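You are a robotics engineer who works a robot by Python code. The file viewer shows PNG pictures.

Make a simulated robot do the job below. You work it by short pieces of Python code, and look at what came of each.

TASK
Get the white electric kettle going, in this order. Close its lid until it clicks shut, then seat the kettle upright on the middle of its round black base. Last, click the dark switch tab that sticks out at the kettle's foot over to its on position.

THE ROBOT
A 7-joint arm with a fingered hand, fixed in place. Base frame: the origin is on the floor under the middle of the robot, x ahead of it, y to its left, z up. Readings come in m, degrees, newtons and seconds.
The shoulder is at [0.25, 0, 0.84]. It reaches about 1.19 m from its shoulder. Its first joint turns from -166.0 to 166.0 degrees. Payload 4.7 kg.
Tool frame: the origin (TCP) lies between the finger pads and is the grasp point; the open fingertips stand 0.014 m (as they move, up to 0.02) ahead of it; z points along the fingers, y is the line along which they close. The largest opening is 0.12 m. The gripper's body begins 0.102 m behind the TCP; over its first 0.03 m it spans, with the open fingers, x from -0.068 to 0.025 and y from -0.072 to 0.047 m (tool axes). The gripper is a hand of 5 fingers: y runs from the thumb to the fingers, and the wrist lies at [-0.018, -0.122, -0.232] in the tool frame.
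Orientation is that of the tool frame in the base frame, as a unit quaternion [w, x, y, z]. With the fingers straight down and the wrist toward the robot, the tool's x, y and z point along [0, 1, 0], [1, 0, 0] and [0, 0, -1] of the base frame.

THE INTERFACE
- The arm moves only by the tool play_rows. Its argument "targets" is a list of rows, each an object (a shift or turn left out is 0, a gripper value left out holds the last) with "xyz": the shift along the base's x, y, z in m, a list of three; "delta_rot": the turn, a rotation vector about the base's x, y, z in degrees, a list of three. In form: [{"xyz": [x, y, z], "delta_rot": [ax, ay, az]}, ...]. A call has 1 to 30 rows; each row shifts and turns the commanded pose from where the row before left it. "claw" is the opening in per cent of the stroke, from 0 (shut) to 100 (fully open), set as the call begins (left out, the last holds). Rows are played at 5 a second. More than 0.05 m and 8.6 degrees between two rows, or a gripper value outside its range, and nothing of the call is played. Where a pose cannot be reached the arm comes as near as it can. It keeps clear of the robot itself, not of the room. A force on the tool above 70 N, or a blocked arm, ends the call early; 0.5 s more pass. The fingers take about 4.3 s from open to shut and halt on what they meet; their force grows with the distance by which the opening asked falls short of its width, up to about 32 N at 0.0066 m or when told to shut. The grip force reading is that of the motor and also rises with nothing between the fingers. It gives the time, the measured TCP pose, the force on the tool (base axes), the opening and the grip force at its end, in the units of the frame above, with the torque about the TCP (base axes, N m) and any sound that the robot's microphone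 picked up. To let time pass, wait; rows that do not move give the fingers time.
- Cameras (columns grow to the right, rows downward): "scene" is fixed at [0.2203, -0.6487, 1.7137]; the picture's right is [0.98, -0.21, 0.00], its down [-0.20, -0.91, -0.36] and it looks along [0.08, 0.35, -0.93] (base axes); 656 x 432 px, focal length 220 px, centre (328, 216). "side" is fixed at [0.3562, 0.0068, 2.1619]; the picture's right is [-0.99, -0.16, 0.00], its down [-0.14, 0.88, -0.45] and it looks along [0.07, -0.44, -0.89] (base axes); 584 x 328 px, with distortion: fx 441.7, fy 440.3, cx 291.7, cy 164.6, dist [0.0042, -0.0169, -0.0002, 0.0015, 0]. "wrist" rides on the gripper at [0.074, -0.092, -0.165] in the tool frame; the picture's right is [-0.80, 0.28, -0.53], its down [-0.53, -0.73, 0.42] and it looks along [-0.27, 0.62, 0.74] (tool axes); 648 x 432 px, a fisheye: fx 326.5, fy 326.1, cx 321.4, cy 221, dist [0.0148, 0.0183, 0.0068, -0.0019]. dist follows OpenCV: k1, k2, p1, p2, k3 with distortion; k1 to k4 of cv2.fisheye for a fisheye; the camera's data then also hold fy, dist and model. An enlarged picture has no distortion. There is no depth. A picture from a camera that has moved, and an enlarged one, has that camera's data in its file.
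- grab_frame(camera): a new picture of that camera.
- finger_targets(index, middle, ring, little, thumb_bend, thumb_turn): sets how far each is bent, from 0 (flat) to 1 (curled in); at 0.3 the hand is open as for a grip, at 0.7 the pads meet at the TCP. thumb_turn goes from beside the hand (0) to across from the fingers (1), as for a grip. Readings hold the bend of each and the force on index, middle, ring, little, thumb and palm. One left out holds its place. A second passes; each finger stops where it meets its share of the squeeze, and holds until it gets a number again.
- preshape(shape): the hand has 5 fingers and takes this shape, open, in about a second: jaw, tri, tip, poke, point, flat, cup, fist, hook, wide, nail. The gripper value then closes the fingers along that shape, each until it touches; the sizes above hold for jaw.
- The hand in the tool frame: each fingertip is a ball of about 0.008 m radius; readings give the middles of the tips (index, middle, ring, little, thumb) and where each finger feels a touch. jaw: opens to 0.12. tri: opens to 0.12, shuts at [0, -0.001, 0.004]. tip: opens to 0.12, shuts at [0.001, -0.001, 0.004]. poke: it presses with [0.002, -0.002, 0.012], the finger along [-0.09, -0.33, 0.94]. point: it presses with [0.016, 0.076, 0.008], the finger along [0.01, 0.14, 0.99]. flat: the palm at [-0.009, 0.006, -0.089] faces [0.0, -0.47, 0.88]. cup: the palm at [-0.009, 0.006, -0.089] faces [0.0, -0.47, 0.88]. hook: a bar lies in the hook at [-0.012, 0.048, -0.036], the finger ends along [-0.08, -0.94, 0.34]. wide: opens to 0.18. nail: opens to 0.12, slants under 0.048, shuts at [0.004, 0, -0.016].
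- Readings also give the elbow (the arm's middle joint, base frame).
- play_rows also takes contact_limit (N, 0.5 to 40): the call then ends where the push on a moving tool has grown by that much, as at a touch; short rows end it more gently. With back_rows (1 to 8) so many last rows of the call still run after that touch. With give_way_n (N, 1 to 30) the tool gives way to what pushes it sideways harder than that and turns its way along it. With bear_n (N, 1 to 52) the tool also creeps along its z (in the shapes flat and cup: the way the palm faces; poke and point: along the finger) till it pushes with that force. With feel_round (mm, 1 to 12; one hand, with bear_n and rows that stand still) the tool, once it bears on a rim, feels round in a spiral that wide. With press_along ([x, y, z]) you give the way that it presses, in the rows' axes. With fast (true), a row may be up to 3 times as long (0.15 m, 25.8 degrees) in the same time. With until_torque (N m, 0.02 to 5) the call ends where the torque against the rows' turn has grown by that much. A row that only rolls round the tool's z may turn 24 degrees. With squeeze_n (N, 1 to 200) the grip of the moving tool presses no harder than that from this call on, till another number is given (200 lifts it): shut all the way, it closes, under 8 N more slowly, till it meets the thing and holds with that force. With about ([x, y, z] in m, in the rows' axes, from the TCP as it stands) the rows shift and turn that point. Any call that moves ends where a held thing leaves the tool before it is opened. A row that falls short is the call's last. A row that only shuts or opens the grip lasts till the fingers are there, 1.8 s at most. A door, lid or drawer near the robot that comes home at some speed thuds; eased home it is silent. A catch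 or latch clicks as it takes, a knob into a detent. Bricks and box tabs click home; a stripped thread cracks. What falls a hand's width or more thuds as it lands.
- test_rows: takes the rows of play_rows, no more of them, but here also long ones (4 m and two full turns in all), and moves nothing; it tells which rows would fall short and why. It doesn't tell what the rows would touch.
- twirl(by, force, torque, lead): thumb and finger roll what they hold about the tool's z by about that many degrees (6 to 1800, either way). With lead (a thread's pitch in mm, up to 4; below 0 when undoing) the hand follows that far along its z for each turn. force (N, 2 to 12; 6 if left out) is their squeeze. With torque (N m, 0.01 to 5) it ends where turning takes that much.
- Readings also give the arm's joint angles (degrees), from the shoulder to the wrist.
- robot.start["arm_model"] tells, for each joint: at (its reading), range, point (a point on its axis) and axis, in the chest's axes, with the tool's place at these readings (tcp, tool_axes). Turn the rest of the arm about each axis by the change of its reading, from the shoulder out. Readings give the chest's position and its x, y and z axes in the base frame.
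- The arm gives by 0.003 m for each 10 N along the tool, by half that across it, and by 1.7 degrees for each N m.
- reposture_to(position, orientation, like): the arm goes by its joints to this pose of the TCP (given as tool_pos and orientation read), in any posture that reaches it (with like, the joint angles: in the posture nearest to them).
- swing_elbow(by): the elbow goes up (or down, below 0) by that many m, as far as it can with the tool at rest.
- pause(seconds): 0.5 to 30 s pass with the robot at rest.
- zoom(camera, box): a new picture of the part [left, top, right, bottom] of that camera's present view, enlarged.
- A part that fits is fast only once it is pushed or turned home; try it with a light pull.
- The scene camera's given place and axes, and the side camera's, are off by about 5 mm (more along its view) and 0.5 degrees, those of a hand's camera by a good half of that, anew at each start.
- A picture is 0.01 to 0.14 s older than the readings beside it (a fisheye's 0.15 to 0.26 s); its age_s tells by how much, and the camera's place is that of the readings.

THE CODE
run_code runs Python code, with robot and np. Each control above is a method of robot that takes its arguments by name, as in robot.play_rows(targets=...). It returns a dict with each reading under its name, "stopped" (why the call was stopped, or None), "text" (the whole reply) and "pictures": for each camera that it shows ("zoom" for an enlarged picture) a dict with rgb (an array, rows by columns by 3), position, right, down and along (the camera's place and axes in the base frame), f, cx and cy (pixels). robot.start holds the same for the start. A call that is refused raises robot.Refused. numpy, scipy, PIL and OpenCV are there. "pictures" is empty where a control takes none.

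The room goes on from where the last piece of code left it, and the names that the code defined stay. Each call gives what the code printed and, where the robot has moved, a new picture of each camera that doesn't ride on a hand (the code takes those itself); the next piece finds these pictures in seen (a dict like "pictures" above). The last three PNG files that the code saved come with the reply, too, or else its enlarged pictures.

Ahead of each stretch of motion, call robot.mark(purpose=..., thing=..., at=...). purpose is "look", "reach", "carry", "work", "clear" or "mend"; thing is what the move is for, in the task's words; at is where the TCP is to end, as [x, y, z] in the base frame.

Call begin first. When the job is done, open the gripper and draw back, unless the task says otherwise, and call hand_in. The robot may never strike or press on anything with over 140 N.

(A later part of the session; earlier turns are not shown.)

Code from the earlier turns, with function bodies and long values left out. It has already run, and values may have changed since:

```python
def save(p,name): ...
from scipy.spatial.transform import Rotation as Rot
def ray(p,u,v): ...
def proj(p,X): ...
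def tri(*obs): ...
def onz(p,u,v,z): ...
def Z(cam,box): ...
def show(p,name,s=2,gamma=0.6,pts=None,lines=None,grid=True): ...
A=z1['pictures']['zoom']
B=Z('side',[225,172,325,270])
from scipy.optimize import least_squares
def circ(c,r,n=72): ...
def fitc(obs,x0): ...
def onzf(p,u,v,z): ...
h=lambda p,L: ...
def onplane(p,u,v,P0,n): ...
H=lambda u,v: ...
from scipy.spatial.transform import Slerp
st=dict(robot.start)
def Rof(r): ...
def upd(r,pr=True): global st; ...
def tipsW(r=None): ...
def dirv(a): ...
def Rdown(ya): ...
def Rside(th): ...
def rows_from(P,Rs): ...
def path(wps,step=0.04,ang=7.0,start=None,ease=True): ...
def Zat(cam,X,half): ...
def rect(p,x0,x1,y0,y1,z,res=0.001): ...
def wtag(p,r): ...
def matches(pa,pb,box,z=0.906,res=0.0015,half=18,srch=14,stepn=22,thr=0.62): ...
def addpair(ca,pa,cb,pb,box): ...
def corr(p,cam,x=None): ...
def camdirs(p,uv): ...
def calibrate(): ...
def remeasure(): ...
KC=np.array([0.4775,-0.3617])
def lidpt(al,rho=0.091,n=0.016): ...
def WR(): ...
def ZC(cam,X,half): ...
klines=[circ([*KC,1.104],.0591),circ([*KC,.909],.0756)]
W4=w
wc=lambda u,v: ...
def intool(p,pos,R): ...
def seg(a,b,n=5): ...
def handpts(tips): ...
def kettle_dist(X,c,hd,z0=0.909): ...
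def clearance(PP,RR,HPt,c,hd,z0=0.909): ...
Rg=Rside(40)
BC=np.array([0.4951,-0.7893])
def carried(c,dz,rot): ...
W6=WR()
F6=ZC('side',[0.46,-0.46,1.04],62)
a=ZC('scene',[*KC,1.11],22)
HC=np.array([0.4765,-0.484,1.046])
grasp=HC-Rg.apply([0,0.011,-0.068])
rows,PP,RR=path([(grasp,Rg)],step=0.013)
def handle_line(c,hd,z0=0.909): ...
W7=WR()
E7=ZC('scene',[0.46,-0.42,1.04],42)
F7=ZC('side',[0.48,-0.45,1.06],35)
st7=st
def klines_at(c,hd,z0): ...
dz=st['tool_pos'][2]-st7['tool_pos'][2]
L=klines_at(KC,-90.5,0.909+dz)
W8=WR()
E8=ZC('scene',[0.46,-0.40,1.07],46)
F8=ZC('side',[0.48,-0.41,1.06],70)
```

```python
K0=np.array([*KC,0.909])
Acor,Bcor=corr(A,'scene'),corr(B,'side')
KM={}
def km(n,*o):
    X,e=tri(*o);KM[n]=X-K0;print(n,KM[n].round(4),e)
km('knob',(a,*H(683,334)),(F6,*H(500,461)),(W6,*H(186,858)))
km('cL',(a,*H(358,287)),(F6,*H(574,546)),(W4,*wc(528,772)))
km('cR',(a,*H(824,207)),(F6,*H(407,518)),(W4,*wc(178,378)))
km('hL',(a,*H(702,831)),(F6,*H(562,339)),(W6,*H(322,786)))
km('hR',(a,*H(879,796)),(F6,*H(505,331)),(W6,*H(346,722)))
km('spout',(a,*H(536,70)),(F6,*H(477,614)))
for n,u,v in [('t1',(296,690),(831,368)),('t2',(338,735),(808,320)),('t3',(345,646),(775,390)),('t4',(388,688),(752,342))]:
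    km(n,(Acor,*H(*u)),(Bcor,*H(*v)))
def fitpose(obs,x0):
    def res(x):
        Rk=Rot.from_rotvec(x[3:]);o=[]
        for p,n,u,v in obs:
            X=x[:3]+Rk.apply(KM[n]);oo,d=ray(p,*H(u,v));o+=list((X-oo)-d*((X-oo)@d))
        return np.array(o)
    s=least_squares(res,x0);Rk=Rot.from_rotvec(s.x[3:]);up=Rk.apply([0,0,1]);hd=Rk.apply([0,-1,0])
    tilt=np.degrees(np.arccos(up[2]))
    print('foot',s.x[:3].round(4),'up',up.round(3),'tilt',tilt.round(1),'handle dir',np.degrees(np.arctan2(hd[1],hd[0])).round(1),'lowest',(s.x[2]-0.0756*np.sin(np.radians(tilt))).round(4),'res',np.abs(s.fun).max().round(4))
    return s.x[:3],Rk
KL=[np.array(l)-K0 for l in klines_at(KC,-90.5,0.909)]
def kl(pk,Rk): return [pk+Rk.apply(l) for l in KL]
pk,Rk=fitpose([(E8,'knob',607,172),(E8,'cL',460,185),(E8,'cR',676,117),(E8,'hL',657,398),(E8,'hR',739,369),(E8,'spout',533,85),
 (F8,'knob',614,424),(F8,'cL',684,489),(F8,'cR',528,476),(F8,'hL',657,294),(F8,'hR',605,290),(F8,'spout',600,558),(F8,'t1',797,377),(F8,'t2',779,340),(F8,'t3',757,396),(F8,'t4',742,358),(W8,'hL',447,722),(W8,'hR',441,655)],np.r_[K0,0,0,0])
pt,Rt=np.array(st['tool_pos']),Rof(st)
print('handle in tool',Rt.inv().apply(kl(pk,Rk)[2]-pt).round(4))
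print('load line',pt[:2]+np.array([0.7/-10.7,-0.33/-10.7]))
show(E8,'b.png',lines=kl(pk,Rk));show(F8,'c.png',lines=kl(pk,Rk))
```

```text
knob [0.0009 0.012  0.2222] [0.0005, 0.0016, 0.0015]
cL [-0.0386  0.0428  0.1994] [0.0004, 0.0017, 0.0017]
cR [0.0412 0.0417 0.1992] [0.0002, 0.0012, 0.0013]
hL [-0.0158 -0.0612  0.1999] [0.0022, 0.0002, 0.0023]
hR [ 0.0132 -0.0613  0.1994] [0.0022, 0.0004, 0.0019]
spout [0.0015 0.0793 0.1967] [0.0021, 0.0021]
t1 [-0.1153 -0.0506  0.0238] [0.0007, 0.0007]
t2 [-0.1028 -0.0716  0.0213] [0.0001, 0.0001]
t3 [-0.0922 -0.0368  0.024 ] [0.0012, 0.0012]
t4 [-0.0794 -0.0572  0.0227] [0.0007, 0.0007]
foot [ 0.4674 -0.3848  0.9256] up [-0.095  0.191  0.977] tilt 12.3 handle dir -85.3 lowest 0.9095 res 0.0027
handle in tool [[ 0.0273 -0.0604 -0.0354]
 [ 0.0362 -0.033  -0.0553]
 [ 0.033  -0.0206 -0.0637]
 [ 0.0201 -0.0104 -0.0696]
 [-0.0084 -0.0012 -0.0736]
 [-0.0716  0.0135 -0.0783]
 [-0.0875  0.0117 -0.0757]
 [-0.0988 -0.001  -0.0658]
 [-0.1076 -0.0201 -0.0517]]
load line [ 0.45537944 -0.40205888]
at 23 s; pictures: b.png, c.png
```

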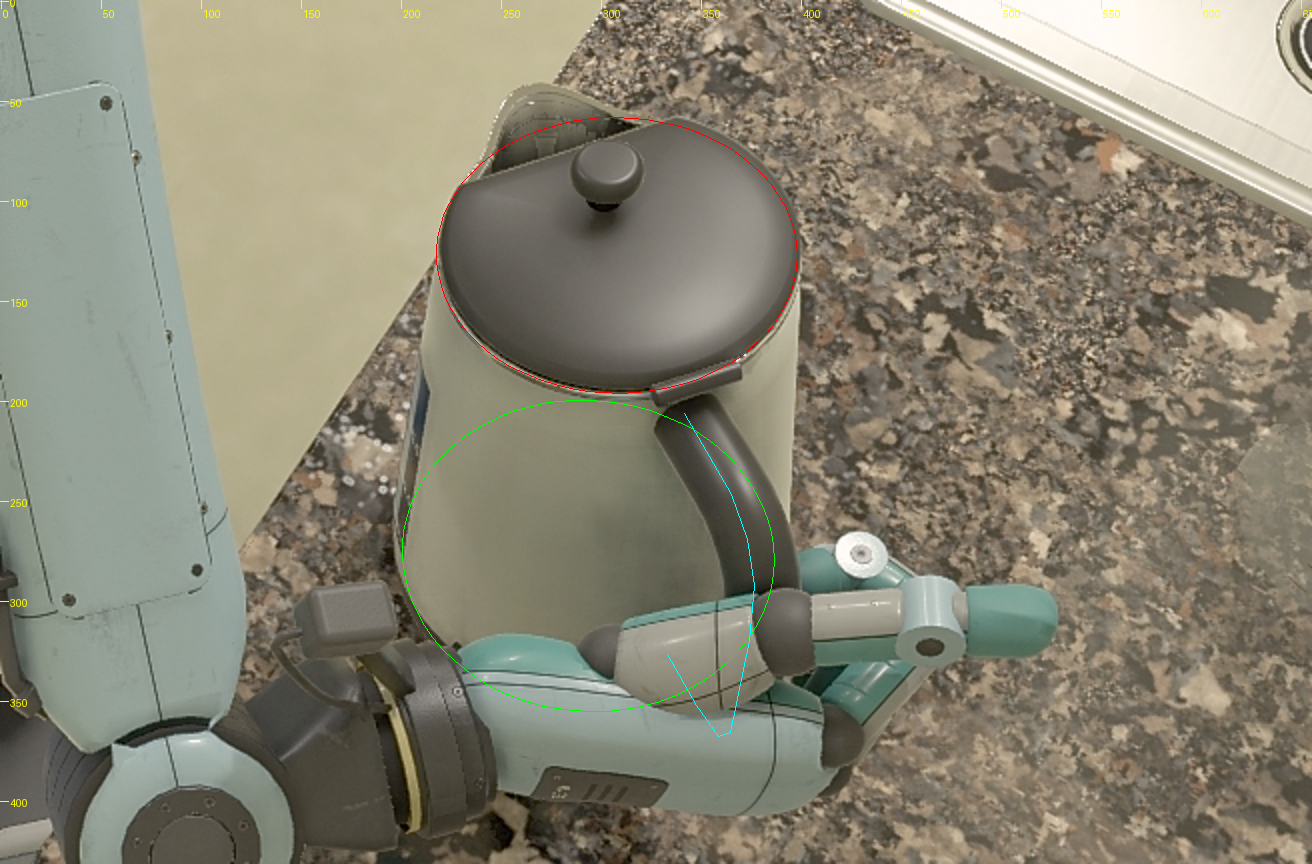

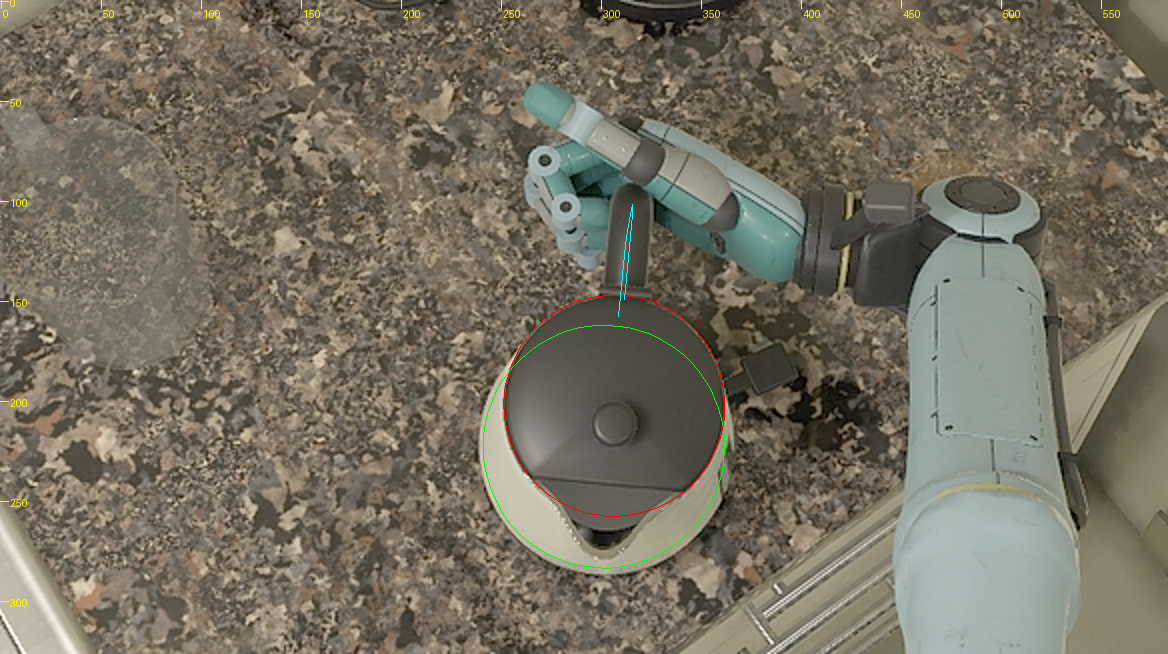

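```python
up=Rk.apply([0,0,1]);lean=np.array([up[0],up[1],0]);lean/=np.linalg.norm(lean)
ax=np.cross(up,[0,0,1]);ang=np.arcsin(np.linalg.norm(ax));ax/=np.linalg.norm(ax)
edge=pk+0.0756*(lean*np.cos(ang)-np.array([0,0,np.sin(ang)]))
def setdown(f):
    Q=Rot.from_euler('z',-20*min(1,f/0.85),degrees=True)*Rot.from_rotvec(ax*ang*f)
    return Q
wps=[(edge+setdown(f).apply(pt-edge)-[0,0,0.001*f],setdown(f)*Rt) for f in (0.3,0.6,0.85,1.0)]
rows,PP,RR=path(wps,step=0.008,ang=3)
print(edge,len(rows),PP[-1],'kettle to',edge+setdown(1).apply(pk-edge))
t=robot.test_rows(targets=rows);print(t['text'])
if 'every row' in t['text']:
    robot.mark(purpose='mend',thing='kettle',at=PP[-1].tolist())
    upd(robot.play_rows(targets=rows))
    if not st['stopped']: upd(robot.play_rows(targets=[{'xyz':[0,0,0]}],claw=100))
pk2=edge+setdown(1).apply(pk-edge);Rk2=setdown(1)*Rk
W9=WR();show(W9,'a.png',pts=tipsW())
E9=ZC('scene',pk2+[-0.02,-0.03,0.14],46);show(E9,'b.png',pts=[pk2+Rk2.apply(v) for v in KM.values()])
F9=ZC('side',pk2+[0,-0.04,0.14],62);show(F9,'c.png',pts=[pk2+Rk2.apply(v) for v in KM.values()])
```

```text
[ 0.43445472 -0.31864828  0.90949073] 13 [ 0.48037774 -0.48964007  1.05053411] kettle to [ 0.44296146 -0.39376815  0.90949073]
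every row is in reach
fingertips at the last pose, as now bent (base frame): [[0.43, -0.509, 1.055], [0.426, -0.502, 1.036], [0.417, -0.496, 1.016], [0.426, -0.499, 0.994], [0.454, -0.571, 1.093]]
t: 25.8
tool_pos: [0.4806, -0.4891, 1.0504]
orientation: [-0.196, 0.688, 0.047, 0.698]
wrist_force: [1.2, 1.5, 1.0]
wrist_torque: [-0.43, -0.76, -0.08]
grip_width: 0.005
finger_force: 31.9
shape: hook
bend: [0.93, 0.94, 0.97, 0.87, 0.79, 0.12]
finger forces: [9.3, 13.9, 13.5, 16.9, 22.6, 0.3]
fingertips: [[0.0078, -0.0025, -0.0558], [-0.0125, -0.0056, -0.0577], [-0.0319, -0.012, -0.068], [-0.0536, -0.0004, -0.061], [0.0604, 0.0567, -0.0507]]
touch: [[0.0088, -0.0035, -0.0624], [-0.0115, -0.0053, -0.0641], [-0.0314, -0.0072, -0.0708], [-0.0564, 0.0216, -0.0834], [0.0267, -0.0074, -0.082]]
joint angles: [93.9, -4.5, 23.2, 112.6, 94.8, 77.3, -30.1]
elbow: [0.2431, -0.0989, 1.2981]
joints allow a turn about the tool's z of: [120.0, -70.0]
chest position: [0.2498, -0.0006, 0.8392]
chest axes: [[1.0, 0.0001, -0.0001], [-0.0001, 1.0, 0.0], [0.0001, 0.0, 1.0]]
t: 27.8
tool_pos: [0.4789, -0.4897, 1.053]
orientation: [-0.195, 0.687, 0.049, 0.698]
wrist_force: [-1.6, -0.8, 2.3]
mean force: [-1.32, -0.55, -0.77]
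wrist_torque: [-0.07, 0.17, 0.02]
grip_width: 0.0397
finger_force: 0.0
shape: hook
bend: [0.59, 0.53, 0.58, 0.68, 0.74, 0.13]
finger forces: [0.0, 0.0, 0.1, 0.0, 3.4, 0.1]
fingertips: [[0.0092, 0.0387, -0.0186], [-0.0116, 0.0434, -0.0123], [-0.0332, 0.0363, -0.0173], [-0.0552, 0.0246, -0.0364], [0.0591, 0.058, -0.0491]]
touch: [-, -, -, -, [0.0239, -0.0057, -0.0794]]
joint angles: [93.9, -4.5, 23.1, 112.5, 94.9, 77.4, -30.1]
elbow: [0.2433, -0.0998, 1.3006]
joints allow a turn about the tool's z of: [120.0, -70.0]
chest position: [0.2497, -0.0007, 0.8392]
chest axes: [[1.0, -0.0002, 0.0], [0.0002, 1.0, 0.0001], [0.0, -0.0001, 1.0]]
at 28 s; pictures: scene, side, a.png, b.png, c.png
```

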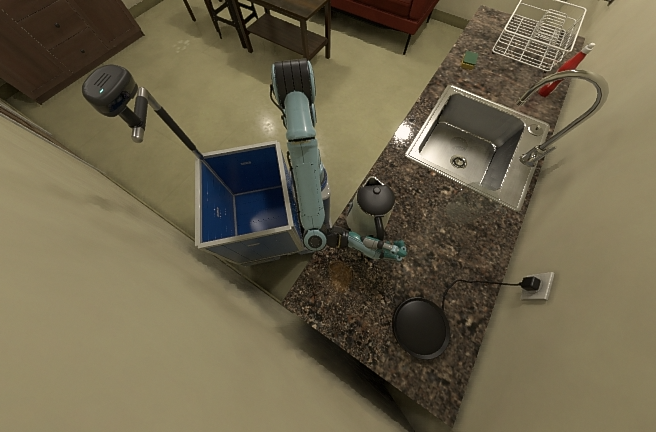

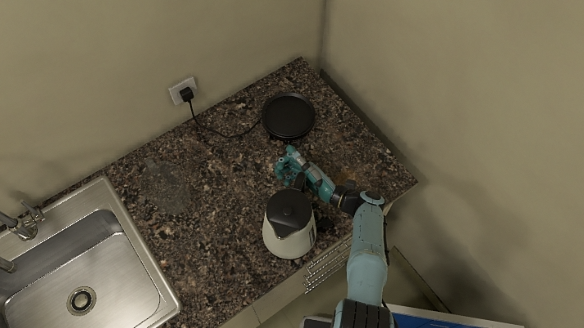

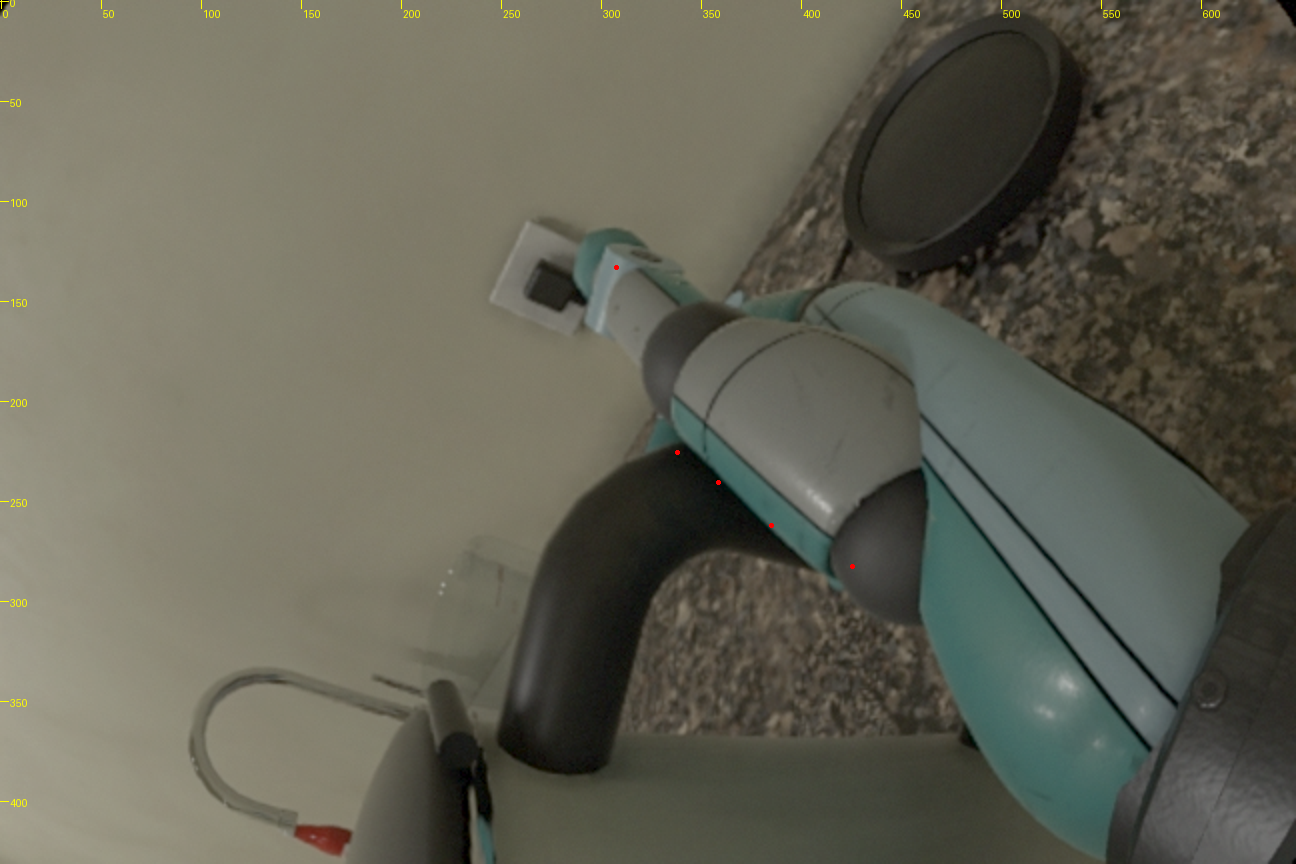

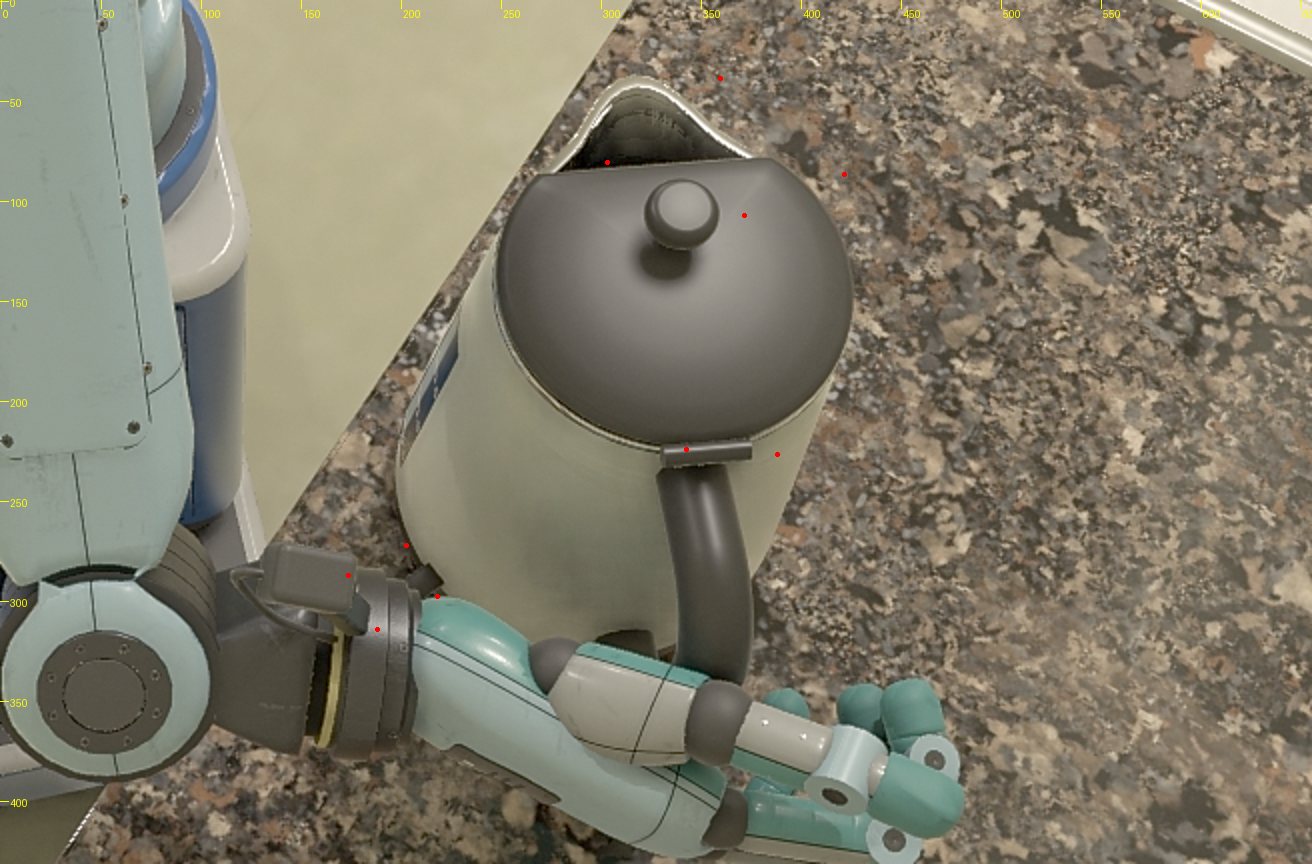

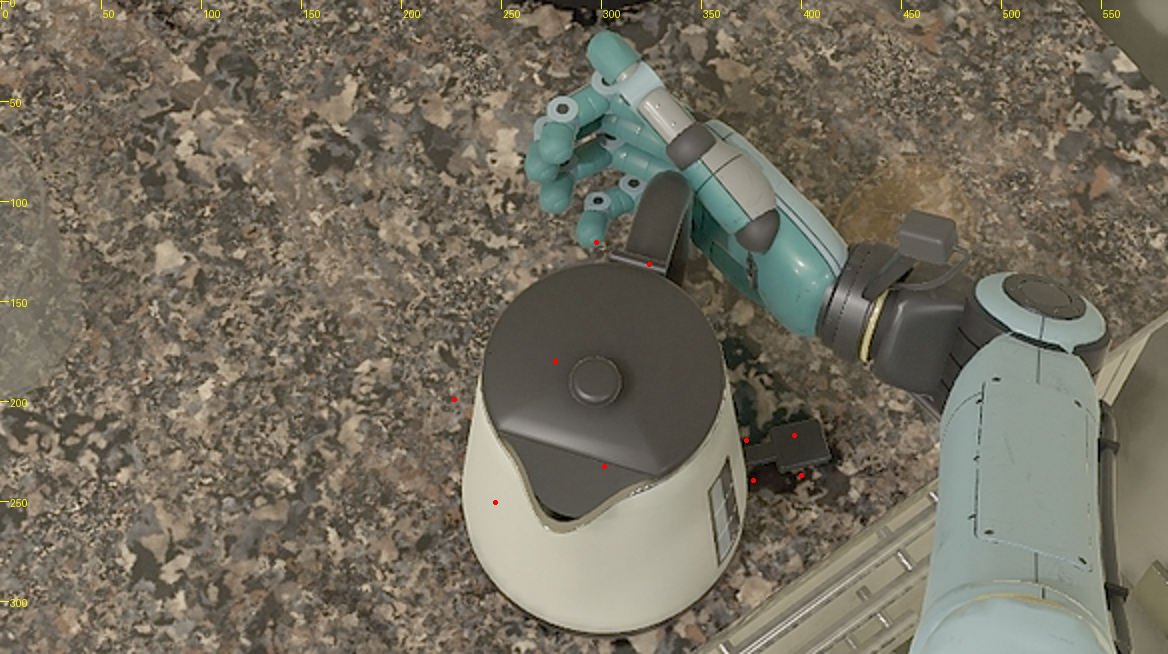

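```python
pk,Rk=fitpose([(E9,'knob',682,214),(E9,'cL',538,177),(E9,'cR',768,158),(E9,'hL',665,456),(E9,'hR',751,450),(E9,'spout',640,76),
 (F9,'knob',596,380),(F9,'cL',658,477),(F9,'cR',499,432),(F9,'hL',663,268),(F9,'hR',611,254),(F9,'spout',556,531),(F9,'t1',832,459),(F9,'t2',820,418),(F9,'t3',783,471),(F9,'t4',773,427),(W9,'hL',459,750),(W9,'hR',442,690)],np.r_[K0,0,0,0])
print('edge margin',(pk[0]-pk[1]-0.683)/2**.5-0.076)
st9=st
f7=intool(F7,st7['tool_pos'],Rof(st7));e7=intool(E7,st7['tool_pos'],Rof(st7))
print('b.87 idx DIP',tri((f7,*H(502,259)),(e7,*H(875,525))),'PIP',onplane(f7,*H(478,166),[0.021,0,0],[1,0,0]),'MCP',tri((f7,*H(652,120)),(e7,*H(820,705))))
f8=intool(F8,pt,Rt);e8=intool(E8,pt,Rt)
print('b.91 idx DIP',tri((f8,*H(566,206)),(e8,*H(861,554))),'PIP',onplane(f8,*H(544,160),[0.021,0,0],[1,0,0]))
f9=intool(F9,st['tool_pos'],Rof(st));e9=intool(E9,st['tool_pos'],Rof(st))
print('open idx DIP',tri((f9,*H(562,108)),(e9,*H(935,760))),'PIP',tri((f9,*H(605,82)),(e9,*H(894,839))))
print('handle in tool',Rof(st).inv().apply(kl(pk,Rk)[2]-st['tool_pos']).round(4))
# arm model
AM=robot.start['arm_model'];CH=np.array(robot.start['chest position'])
def fk(q):
    R=Rot.identity();t=np.zeros(3);pts=[]
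    for i in range(7):
        p=np.array(AM['point'][i]);Ri=Rot.from_rotvec(np.array(AM['axis'][i])/np.linalg.norm(AM['axis'][i])*np.radians(q[i]-AM['at'][i]))
        pts.append(R.apply(p)+t+CH)
        t=R.apply(p-Ri.apply(p))+t;R=R*Ri
    return R.apply(AM['tcp'])+t+CH,R*Rot.from_matrix(np.array(AM['tool_axes']).T),np.array(pts)
print(fk(st['joint angles'])[0],st['tool_pos'],(fk(st['joint angles'])[1]*Rof(st).inv()).magnitude())
lo,hi=np.array(AM['range']).T
def ik(p,R,q0):
    q0=np.array(q0,float)
    def res(q):
        a,b,_=fk(q);return np.r_[(a-p)*1000,(b*R.inv()).as_rotvec(degrees=True)*3,(q-q0)*0.01]
    s=least_squares(res,np.clip(q0,lo+.01,hi-.01),bounds=(lo,hi));return s.x.round(1),np.abs(s.fun[:6]).max().round(2)
```

```text
foot [ 0.4232 -0.3882  0.9092] up [ 0.012 -0.004  1.   ] tilt 0.7 handle dir -96.1 lowest 0.9082 res 0.0023
edge margin 0.014806718712627412
b.87 idx DIP (array([ 0.0163,  0.0196, -0.0337]), [0.0007, 0.0007]) PIP [ 0.021   0.0469 -0.0418] MCP (array([ 0.0176,  0.036 , -0.0944]), [0.0006, 0.0006])
b.91 idx DIP (array([ 0.0153,  0.0106, -0.0373]), [0.0006, 0.0006]) PIP [ 0.021   0.0392 -0.0397]
open idx DIP (array([ 0.0177,  0.0567, -0.0246]), [0.0003, 0.0003]) PIP (array([ 0.0176,  0.0704, -0.0508]), [0.0002, 0.0002])
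handle in tool [[ 0.0246 -0.0654 -0.0412]
 [ 0.0335 -0.0352 -0.0565]
 [ 0.0304 -0.0218 -0.0631]
 [ 0.0175 -0.011  -0.068 ]
 [-0.0111 -0.0018 -0.0716]
 [-0.0743  0.0125 -0.0764]
 [-0.0902  0.0101 -0.0747]
 [-0.1016 -0.0041 -0.0672]
 [-0.1105 -0.0252 -0.0564]]
[ 0.47926187 -0.49059024  1.05222393] [0.4789, -0.4897, 1.053] 0.0014050203624807985
at 28 s; pictures: none, as the robot has not moved
```

```python
KC2=np.array([0.4243,-0.3886]);hd2=-96.1
def gpose(psi,u=(1,0.10,0.15),ht=(0.01,0.027,-0.056),zi=1.054):
    u=np.array(u,float);u/=np.linalg.norm(u);k=np.array([0,-np.sin(np.radians(psi)),np.cos(np.radians(psi))]);k-=u*(k@u);k/=np.linalg.norm(k)
    kw=dirv(hd2+180);uw=np.array([0,0,1.])
    R=Rot.from_matrix(np.stack([uw,kw,np.cross(uw,kw)],1)@np.stack([u,k,np.cross(u,k)]))
    Hw=np.array([*KC2,zi])+dirv(hd2)*0.1215
    return Hw-R.apply(ht),R
for psi in (28,33,38,43):
    p,R=gpose(psi);q,e=ik(p,R,st['joint angles']);print(psi,p.round(4),q,e,fk(q)[2][5].round(3))
pg2,Rg2=gpose(36)
# path: move the handle point linearly in the tool frame while turning about it
Hw=np.array([*KC2,1.054])+dirv(hd2)*0.1215
p0,R0_=np.array(st['tool_pos']),Rof(st);h0=R0_.inv().apply(Hw-p0);h1=np.array([0.01,0.027,-0.056]);print(h0)
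sl=Slerp([0,1],Rot.concatenate([R0_,Rg2]))
wps=[]
for f,g in [(0.12,(0.1,0.05,0.35)),(0.4,(0.4,0.35,0.75)),(0.7,(0.7,0.7,0.95)),(1,(1,1,1))]:
    hh=h0+(h1-h0)*np.array(g);wps.append((Hw-sl(f).apply(hh),sl(f)))
rows,PP,RR=path(wps,step=0.012,ang=5)
HPt=handpts(st['fingertips'])
print(np.c_[PP.round(3),clearance(PP,RR,HPt,KC2,hd2)])
print(robot.test_rows(targets=rows)['text'])
print('handle in tool at end',Rg2.inv().apply(np.array(handle_line(KC2,hd2))-pg2).round(4))
```

```text
28 [ 0.422  -0.4475  1.0498] [ 95.4  11.4  24.3  97.6  80.9 114.3 -42.5] 0.0 [ 0.196 -0.567  0.986]
33 [ 0.4273 -0.4486  1.0498] [ 96.    9.2  25.1 100.1  83.7 111.  -43.1] 0.0 [ 0.192 -0.548  0.985]
38 [ 0.4325 -0.4502  1.0498] [ 96.5   7.   25.8 102.5  86.6 107.8 -43.9] 0.0 [ 0.19  -0.529  0.986]
43 [ 0.4375 -0.4523  1.0498] [ 96.8   4.7  26.5 105.   89.6 104.6 -44.7] 0.0 [ 0.189 -0.51   0.986]
[ 0.00364202 -0.00501426 -0.07006358]
[[ 0.479 -0.49   1.053  0.02  -0.007  0.059]
 [ 0.476 -0.489  1.053  0.024 -0.006  0.059]
 [ 0.471 -0.485  1.054  0.03  -0.004  0.059]
 [ 0.464 -0.478  1.055  0.036 -0.004  0.058]
 [ 0.458 -0.472  1.055  0.037 -0.004  0.057]
 [ 0.451 -0.465  1.054  0.033 -0.005  0.048]
 [ 0.444 -0.459  1.053  0.029 -0.006  0.039]
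 [ 0.438 -0.454  1.052  0.025 -0.006  0.031]
 [ 0.433 -0.451  1.051  0.023 -0.007  0.025]
 [ 0.43  -0.45   1.05   0.022 -0.007  0.022]]
every row is in reach
fingertips at the last pose, as now bent (base frame): [[0.447, -0.49, 1.056], [0.457, -0.487, 1.037], [0.453, -0.485, 1.015], [0.436, -0.489, 0.989], [0.432, -0.527, 1.102]]
handle in tool at end [[ 0.0397 -0.0062 -0.0017]
 [ 0.0438  0.0148 -0.0294]
 [ 0.0388  0.0225 -0.0416]
 [ 0.0245  0.0264 -0.051 ]
 [-0.0047  0.0258 -0.0586]
 [-0.0686  0.0206 -0.0698]
 [-0.0837  0.0156 -0.0672]
 [-0.0927  0.0041 -0.054 ]
 [-0.0981 -0.0112 -0.0345]]
at 28 s; pictures: scene, side
```

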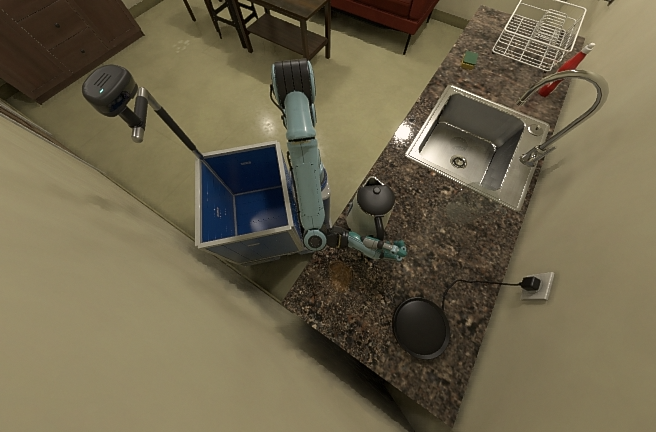

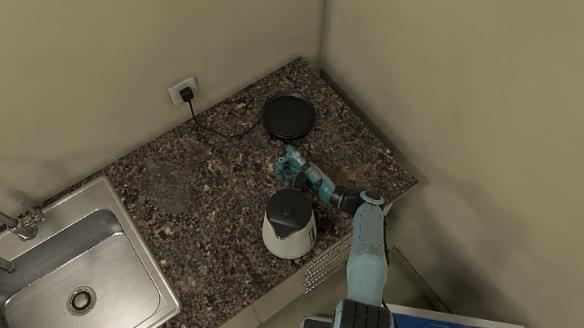

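```python
robot.mark(purpose='mend',thing='kettle handle',at=pg2.tolist())
upd(robot.play_rows(targets=rows))
L=klines_at(KC2,hd2,0.909)
print(Rof(st).inv().apply(Hw-st['tool_pos']))
E10=ZC('scene',[0.36,-0.47,1.03],55);show(E10,'b.png',lines=L,pts=tipsW())
F10=ZC('side',[0.42,-0.47,1.06],35);show(F10,'c.png',lines=L,pts=tipsW())
W10=WR();show(W10,'a.png',lines=L,pts=tipsW())
```

```text
t: 30.0
tool_pos: [0.4315, -0.4488, 1.0465]
orientation: [-0.274, 0.585, 0.297, 0.703]
wrist_force: [-0.5, -2.9, 0.9]
wrist_torque: [-0.27, 0.08, 0.04]
grip_width: 0.0399
finger_force: 0.1
shape: hook
bend: [0.59, 0.53, 0.58, 0.67, 0.75, 0.13]
finger forces: [0.0, 0.0, 0.1, 2.7, 0.4, 0.0]
fingertips: [[0.0091, 0.04, -0.0189], [-0.0116, 0.0434, -0.0123], [-0.0332, 0.0363, -0.0173], [-0.056, 0.0252, -0.0367], [0.059, 0.0582, -0.0496]]
touch: [-, -, -, [-0.06, 0.0299, -0.0787], [0.0423, 0.0279, -0.059]]
joint angles: [96.2, 7.8, 26.1, 101.1, 85.0, 108.9, -43.9]
elbow: [0.2277, -0.2043, 1.2603]
joints allow a turn about the tool's z of: [100.0, -10.0]
chest position: [0.2497, -0.0008, 0.8392]
chest axes: [[1.0, -0.0001, 0.0], [0.0001, 1.0, 0.0002], [0.0, -0.0002, 1.0]]
[ 0.01300218  0.02679992 -0.05698452]
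at 30 s; pictures: scene, side, b.png, c.png, a.png
```

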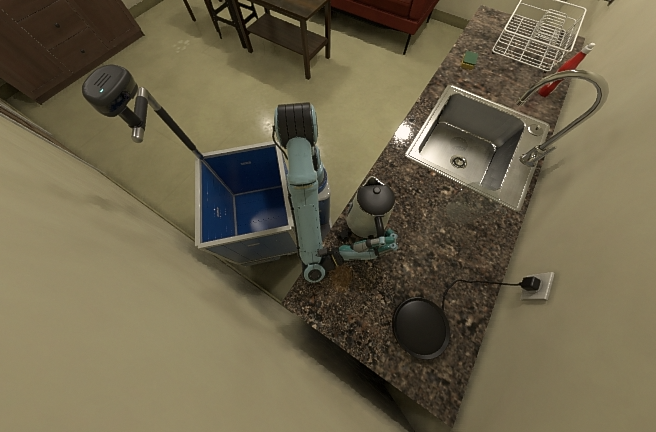

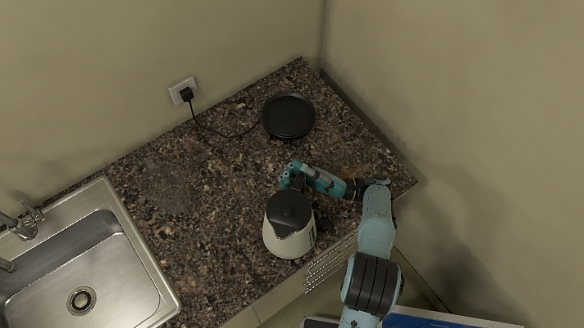

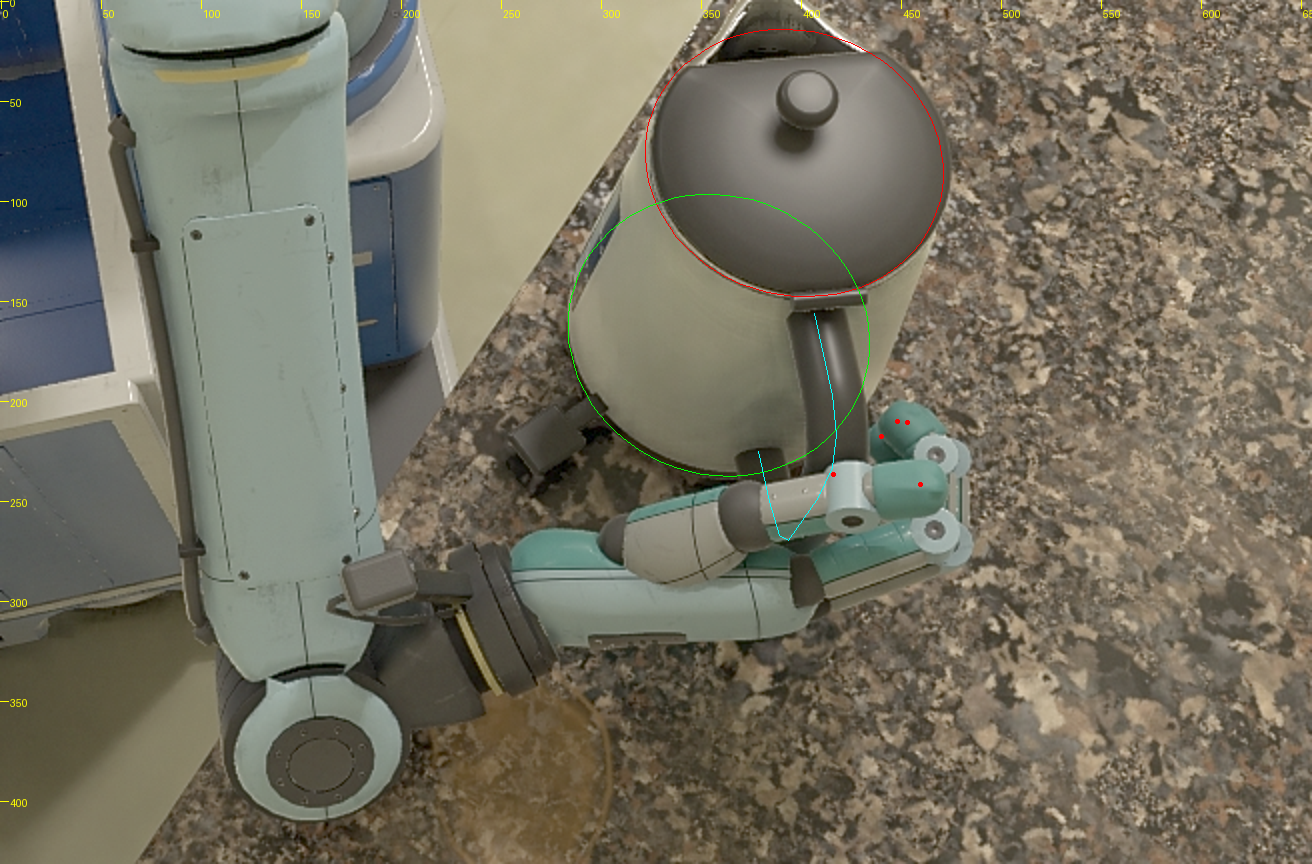

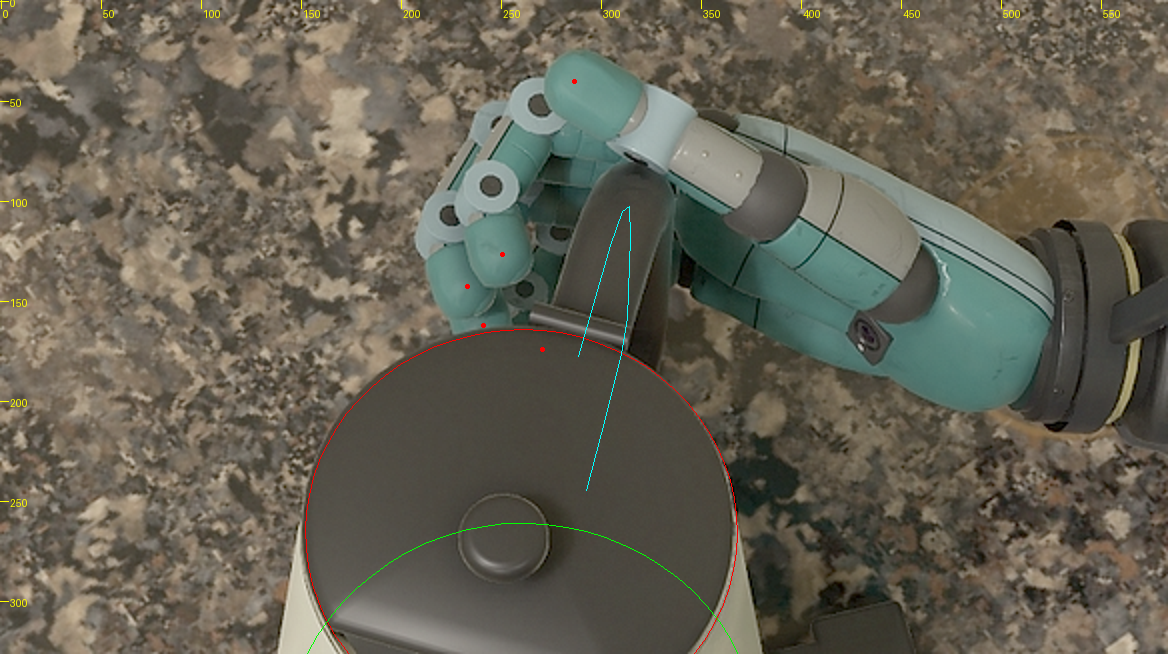

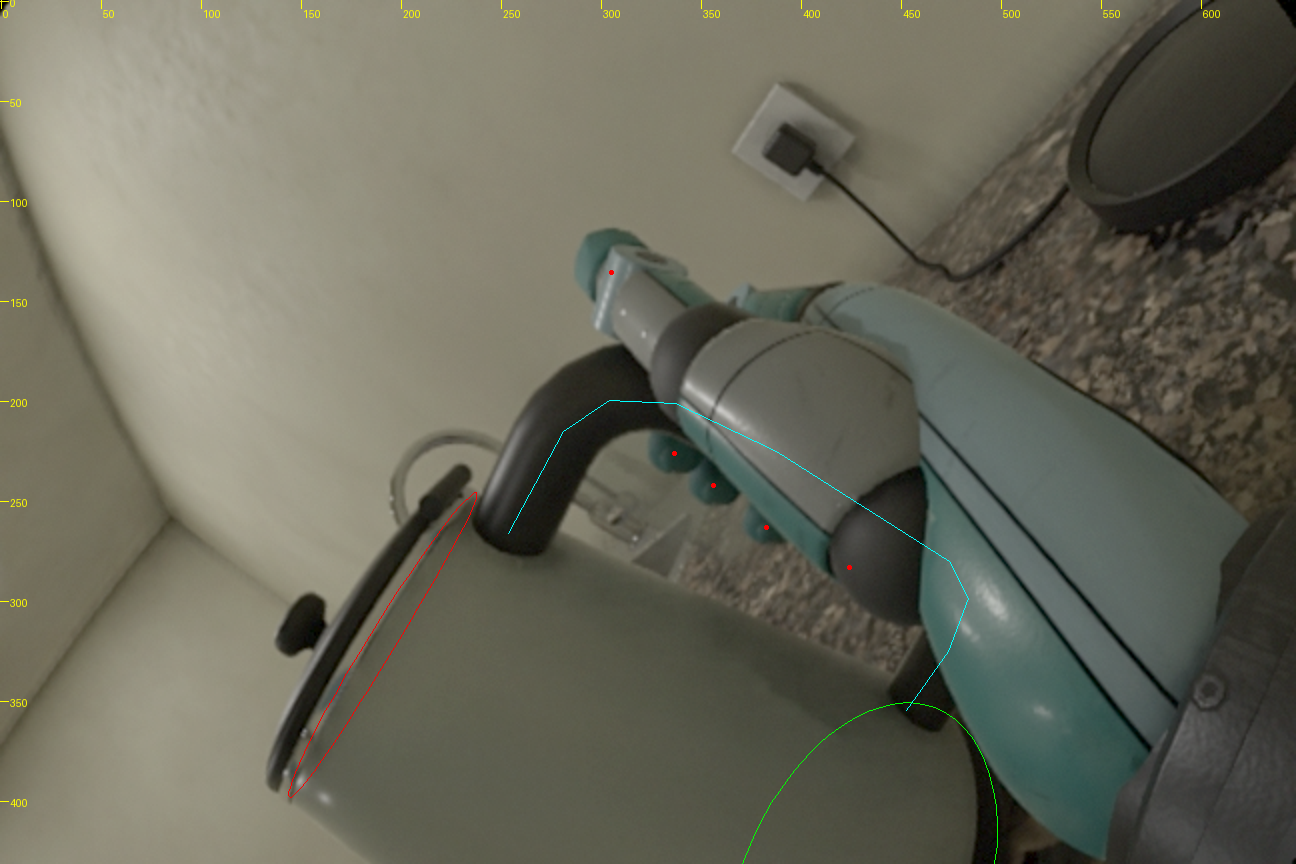

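```python
wz=robot.zoom(camera='wrist',box=[100,225,275,410])['pictures']['zoom'];show(wz,'a.png',gamma=0.5)
dv=Rof(st).apply([0,0.012,0.005]);dv[2]=0.002
rows=[{'xyz':(dv*f).tolist()} for f in (0.1,0.15,0.15,0.2,0.2,0.2,0,0,0,0)]
upd(robot.play_rows(targets=rows,claw=0))
print(Rof(st).inv().apply(Hw-st['tool_pos']))
E11=ZC('scene',[0.41,-0.44,1.05],42);show(E11,'b.png',lines=L,pts=tipsW())
F11=ZC('side',[0.42,-0.47,1.06],35);show(F11,'c.png',lines=L,pts=tipsW())
W11=WR();st11=st
```

```text
t: 32.5
tool_pos: [0.4444, -0.4523, 1.0482]
orientation: [-0.276, 0.58, 0.293, 0.708]
wrist_force: [2.1, 1.1, -0.7]
mean force: [0.44, 1.83, -0.36]
wrist_torque: [0.02, -0.24, -0.05]
grip_width: 0.0104
finger_force: 32.0
shape: hook
bend: [0.88, 0.94, 0.93, 0.77, 0.75, 0.13]
finger forces: [3.4, 4.4, 7.1, 3.4, 4.8, 0.0]
fingertips: [[0.0086, 0.0052, -0.0501], [-0.0119, -0.0002, -0.0589], [-0.032, -0.0007, -0.064], [-0.0549, 0.0114, -0.0481], [0.0603, 0.0573, -0.05]]
touch: [[0.0088, 0.0092, -0.0547], [-0.0116, 0.006, -0.0622], [-0.0351, 0.0271, -0.0734], [-0.0581, 0.0232, -0.0835], [0.0388, 0.0202, -0.066]]
joint angles: [94.8, 8.0, 25.9, 101.0, 86.6, 108.1, -43.2]
elbow: [0.2322, -0.2068, 1.2604]
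joints allow a turn about the tool's z of: [100.0, -10.0]
chest position: [0.2498, -0.0006, 0.8392]
chest axes: [[1.0, 0.0001, -0.0001], [-0.0001, 1.0, 0.0], [0.0001, 0.0, 1.0]]
[ 0.01437668  0.01502016 -0.06287181]
at 33 s; pictures: scene, side, a.png, b.png, c.png
```

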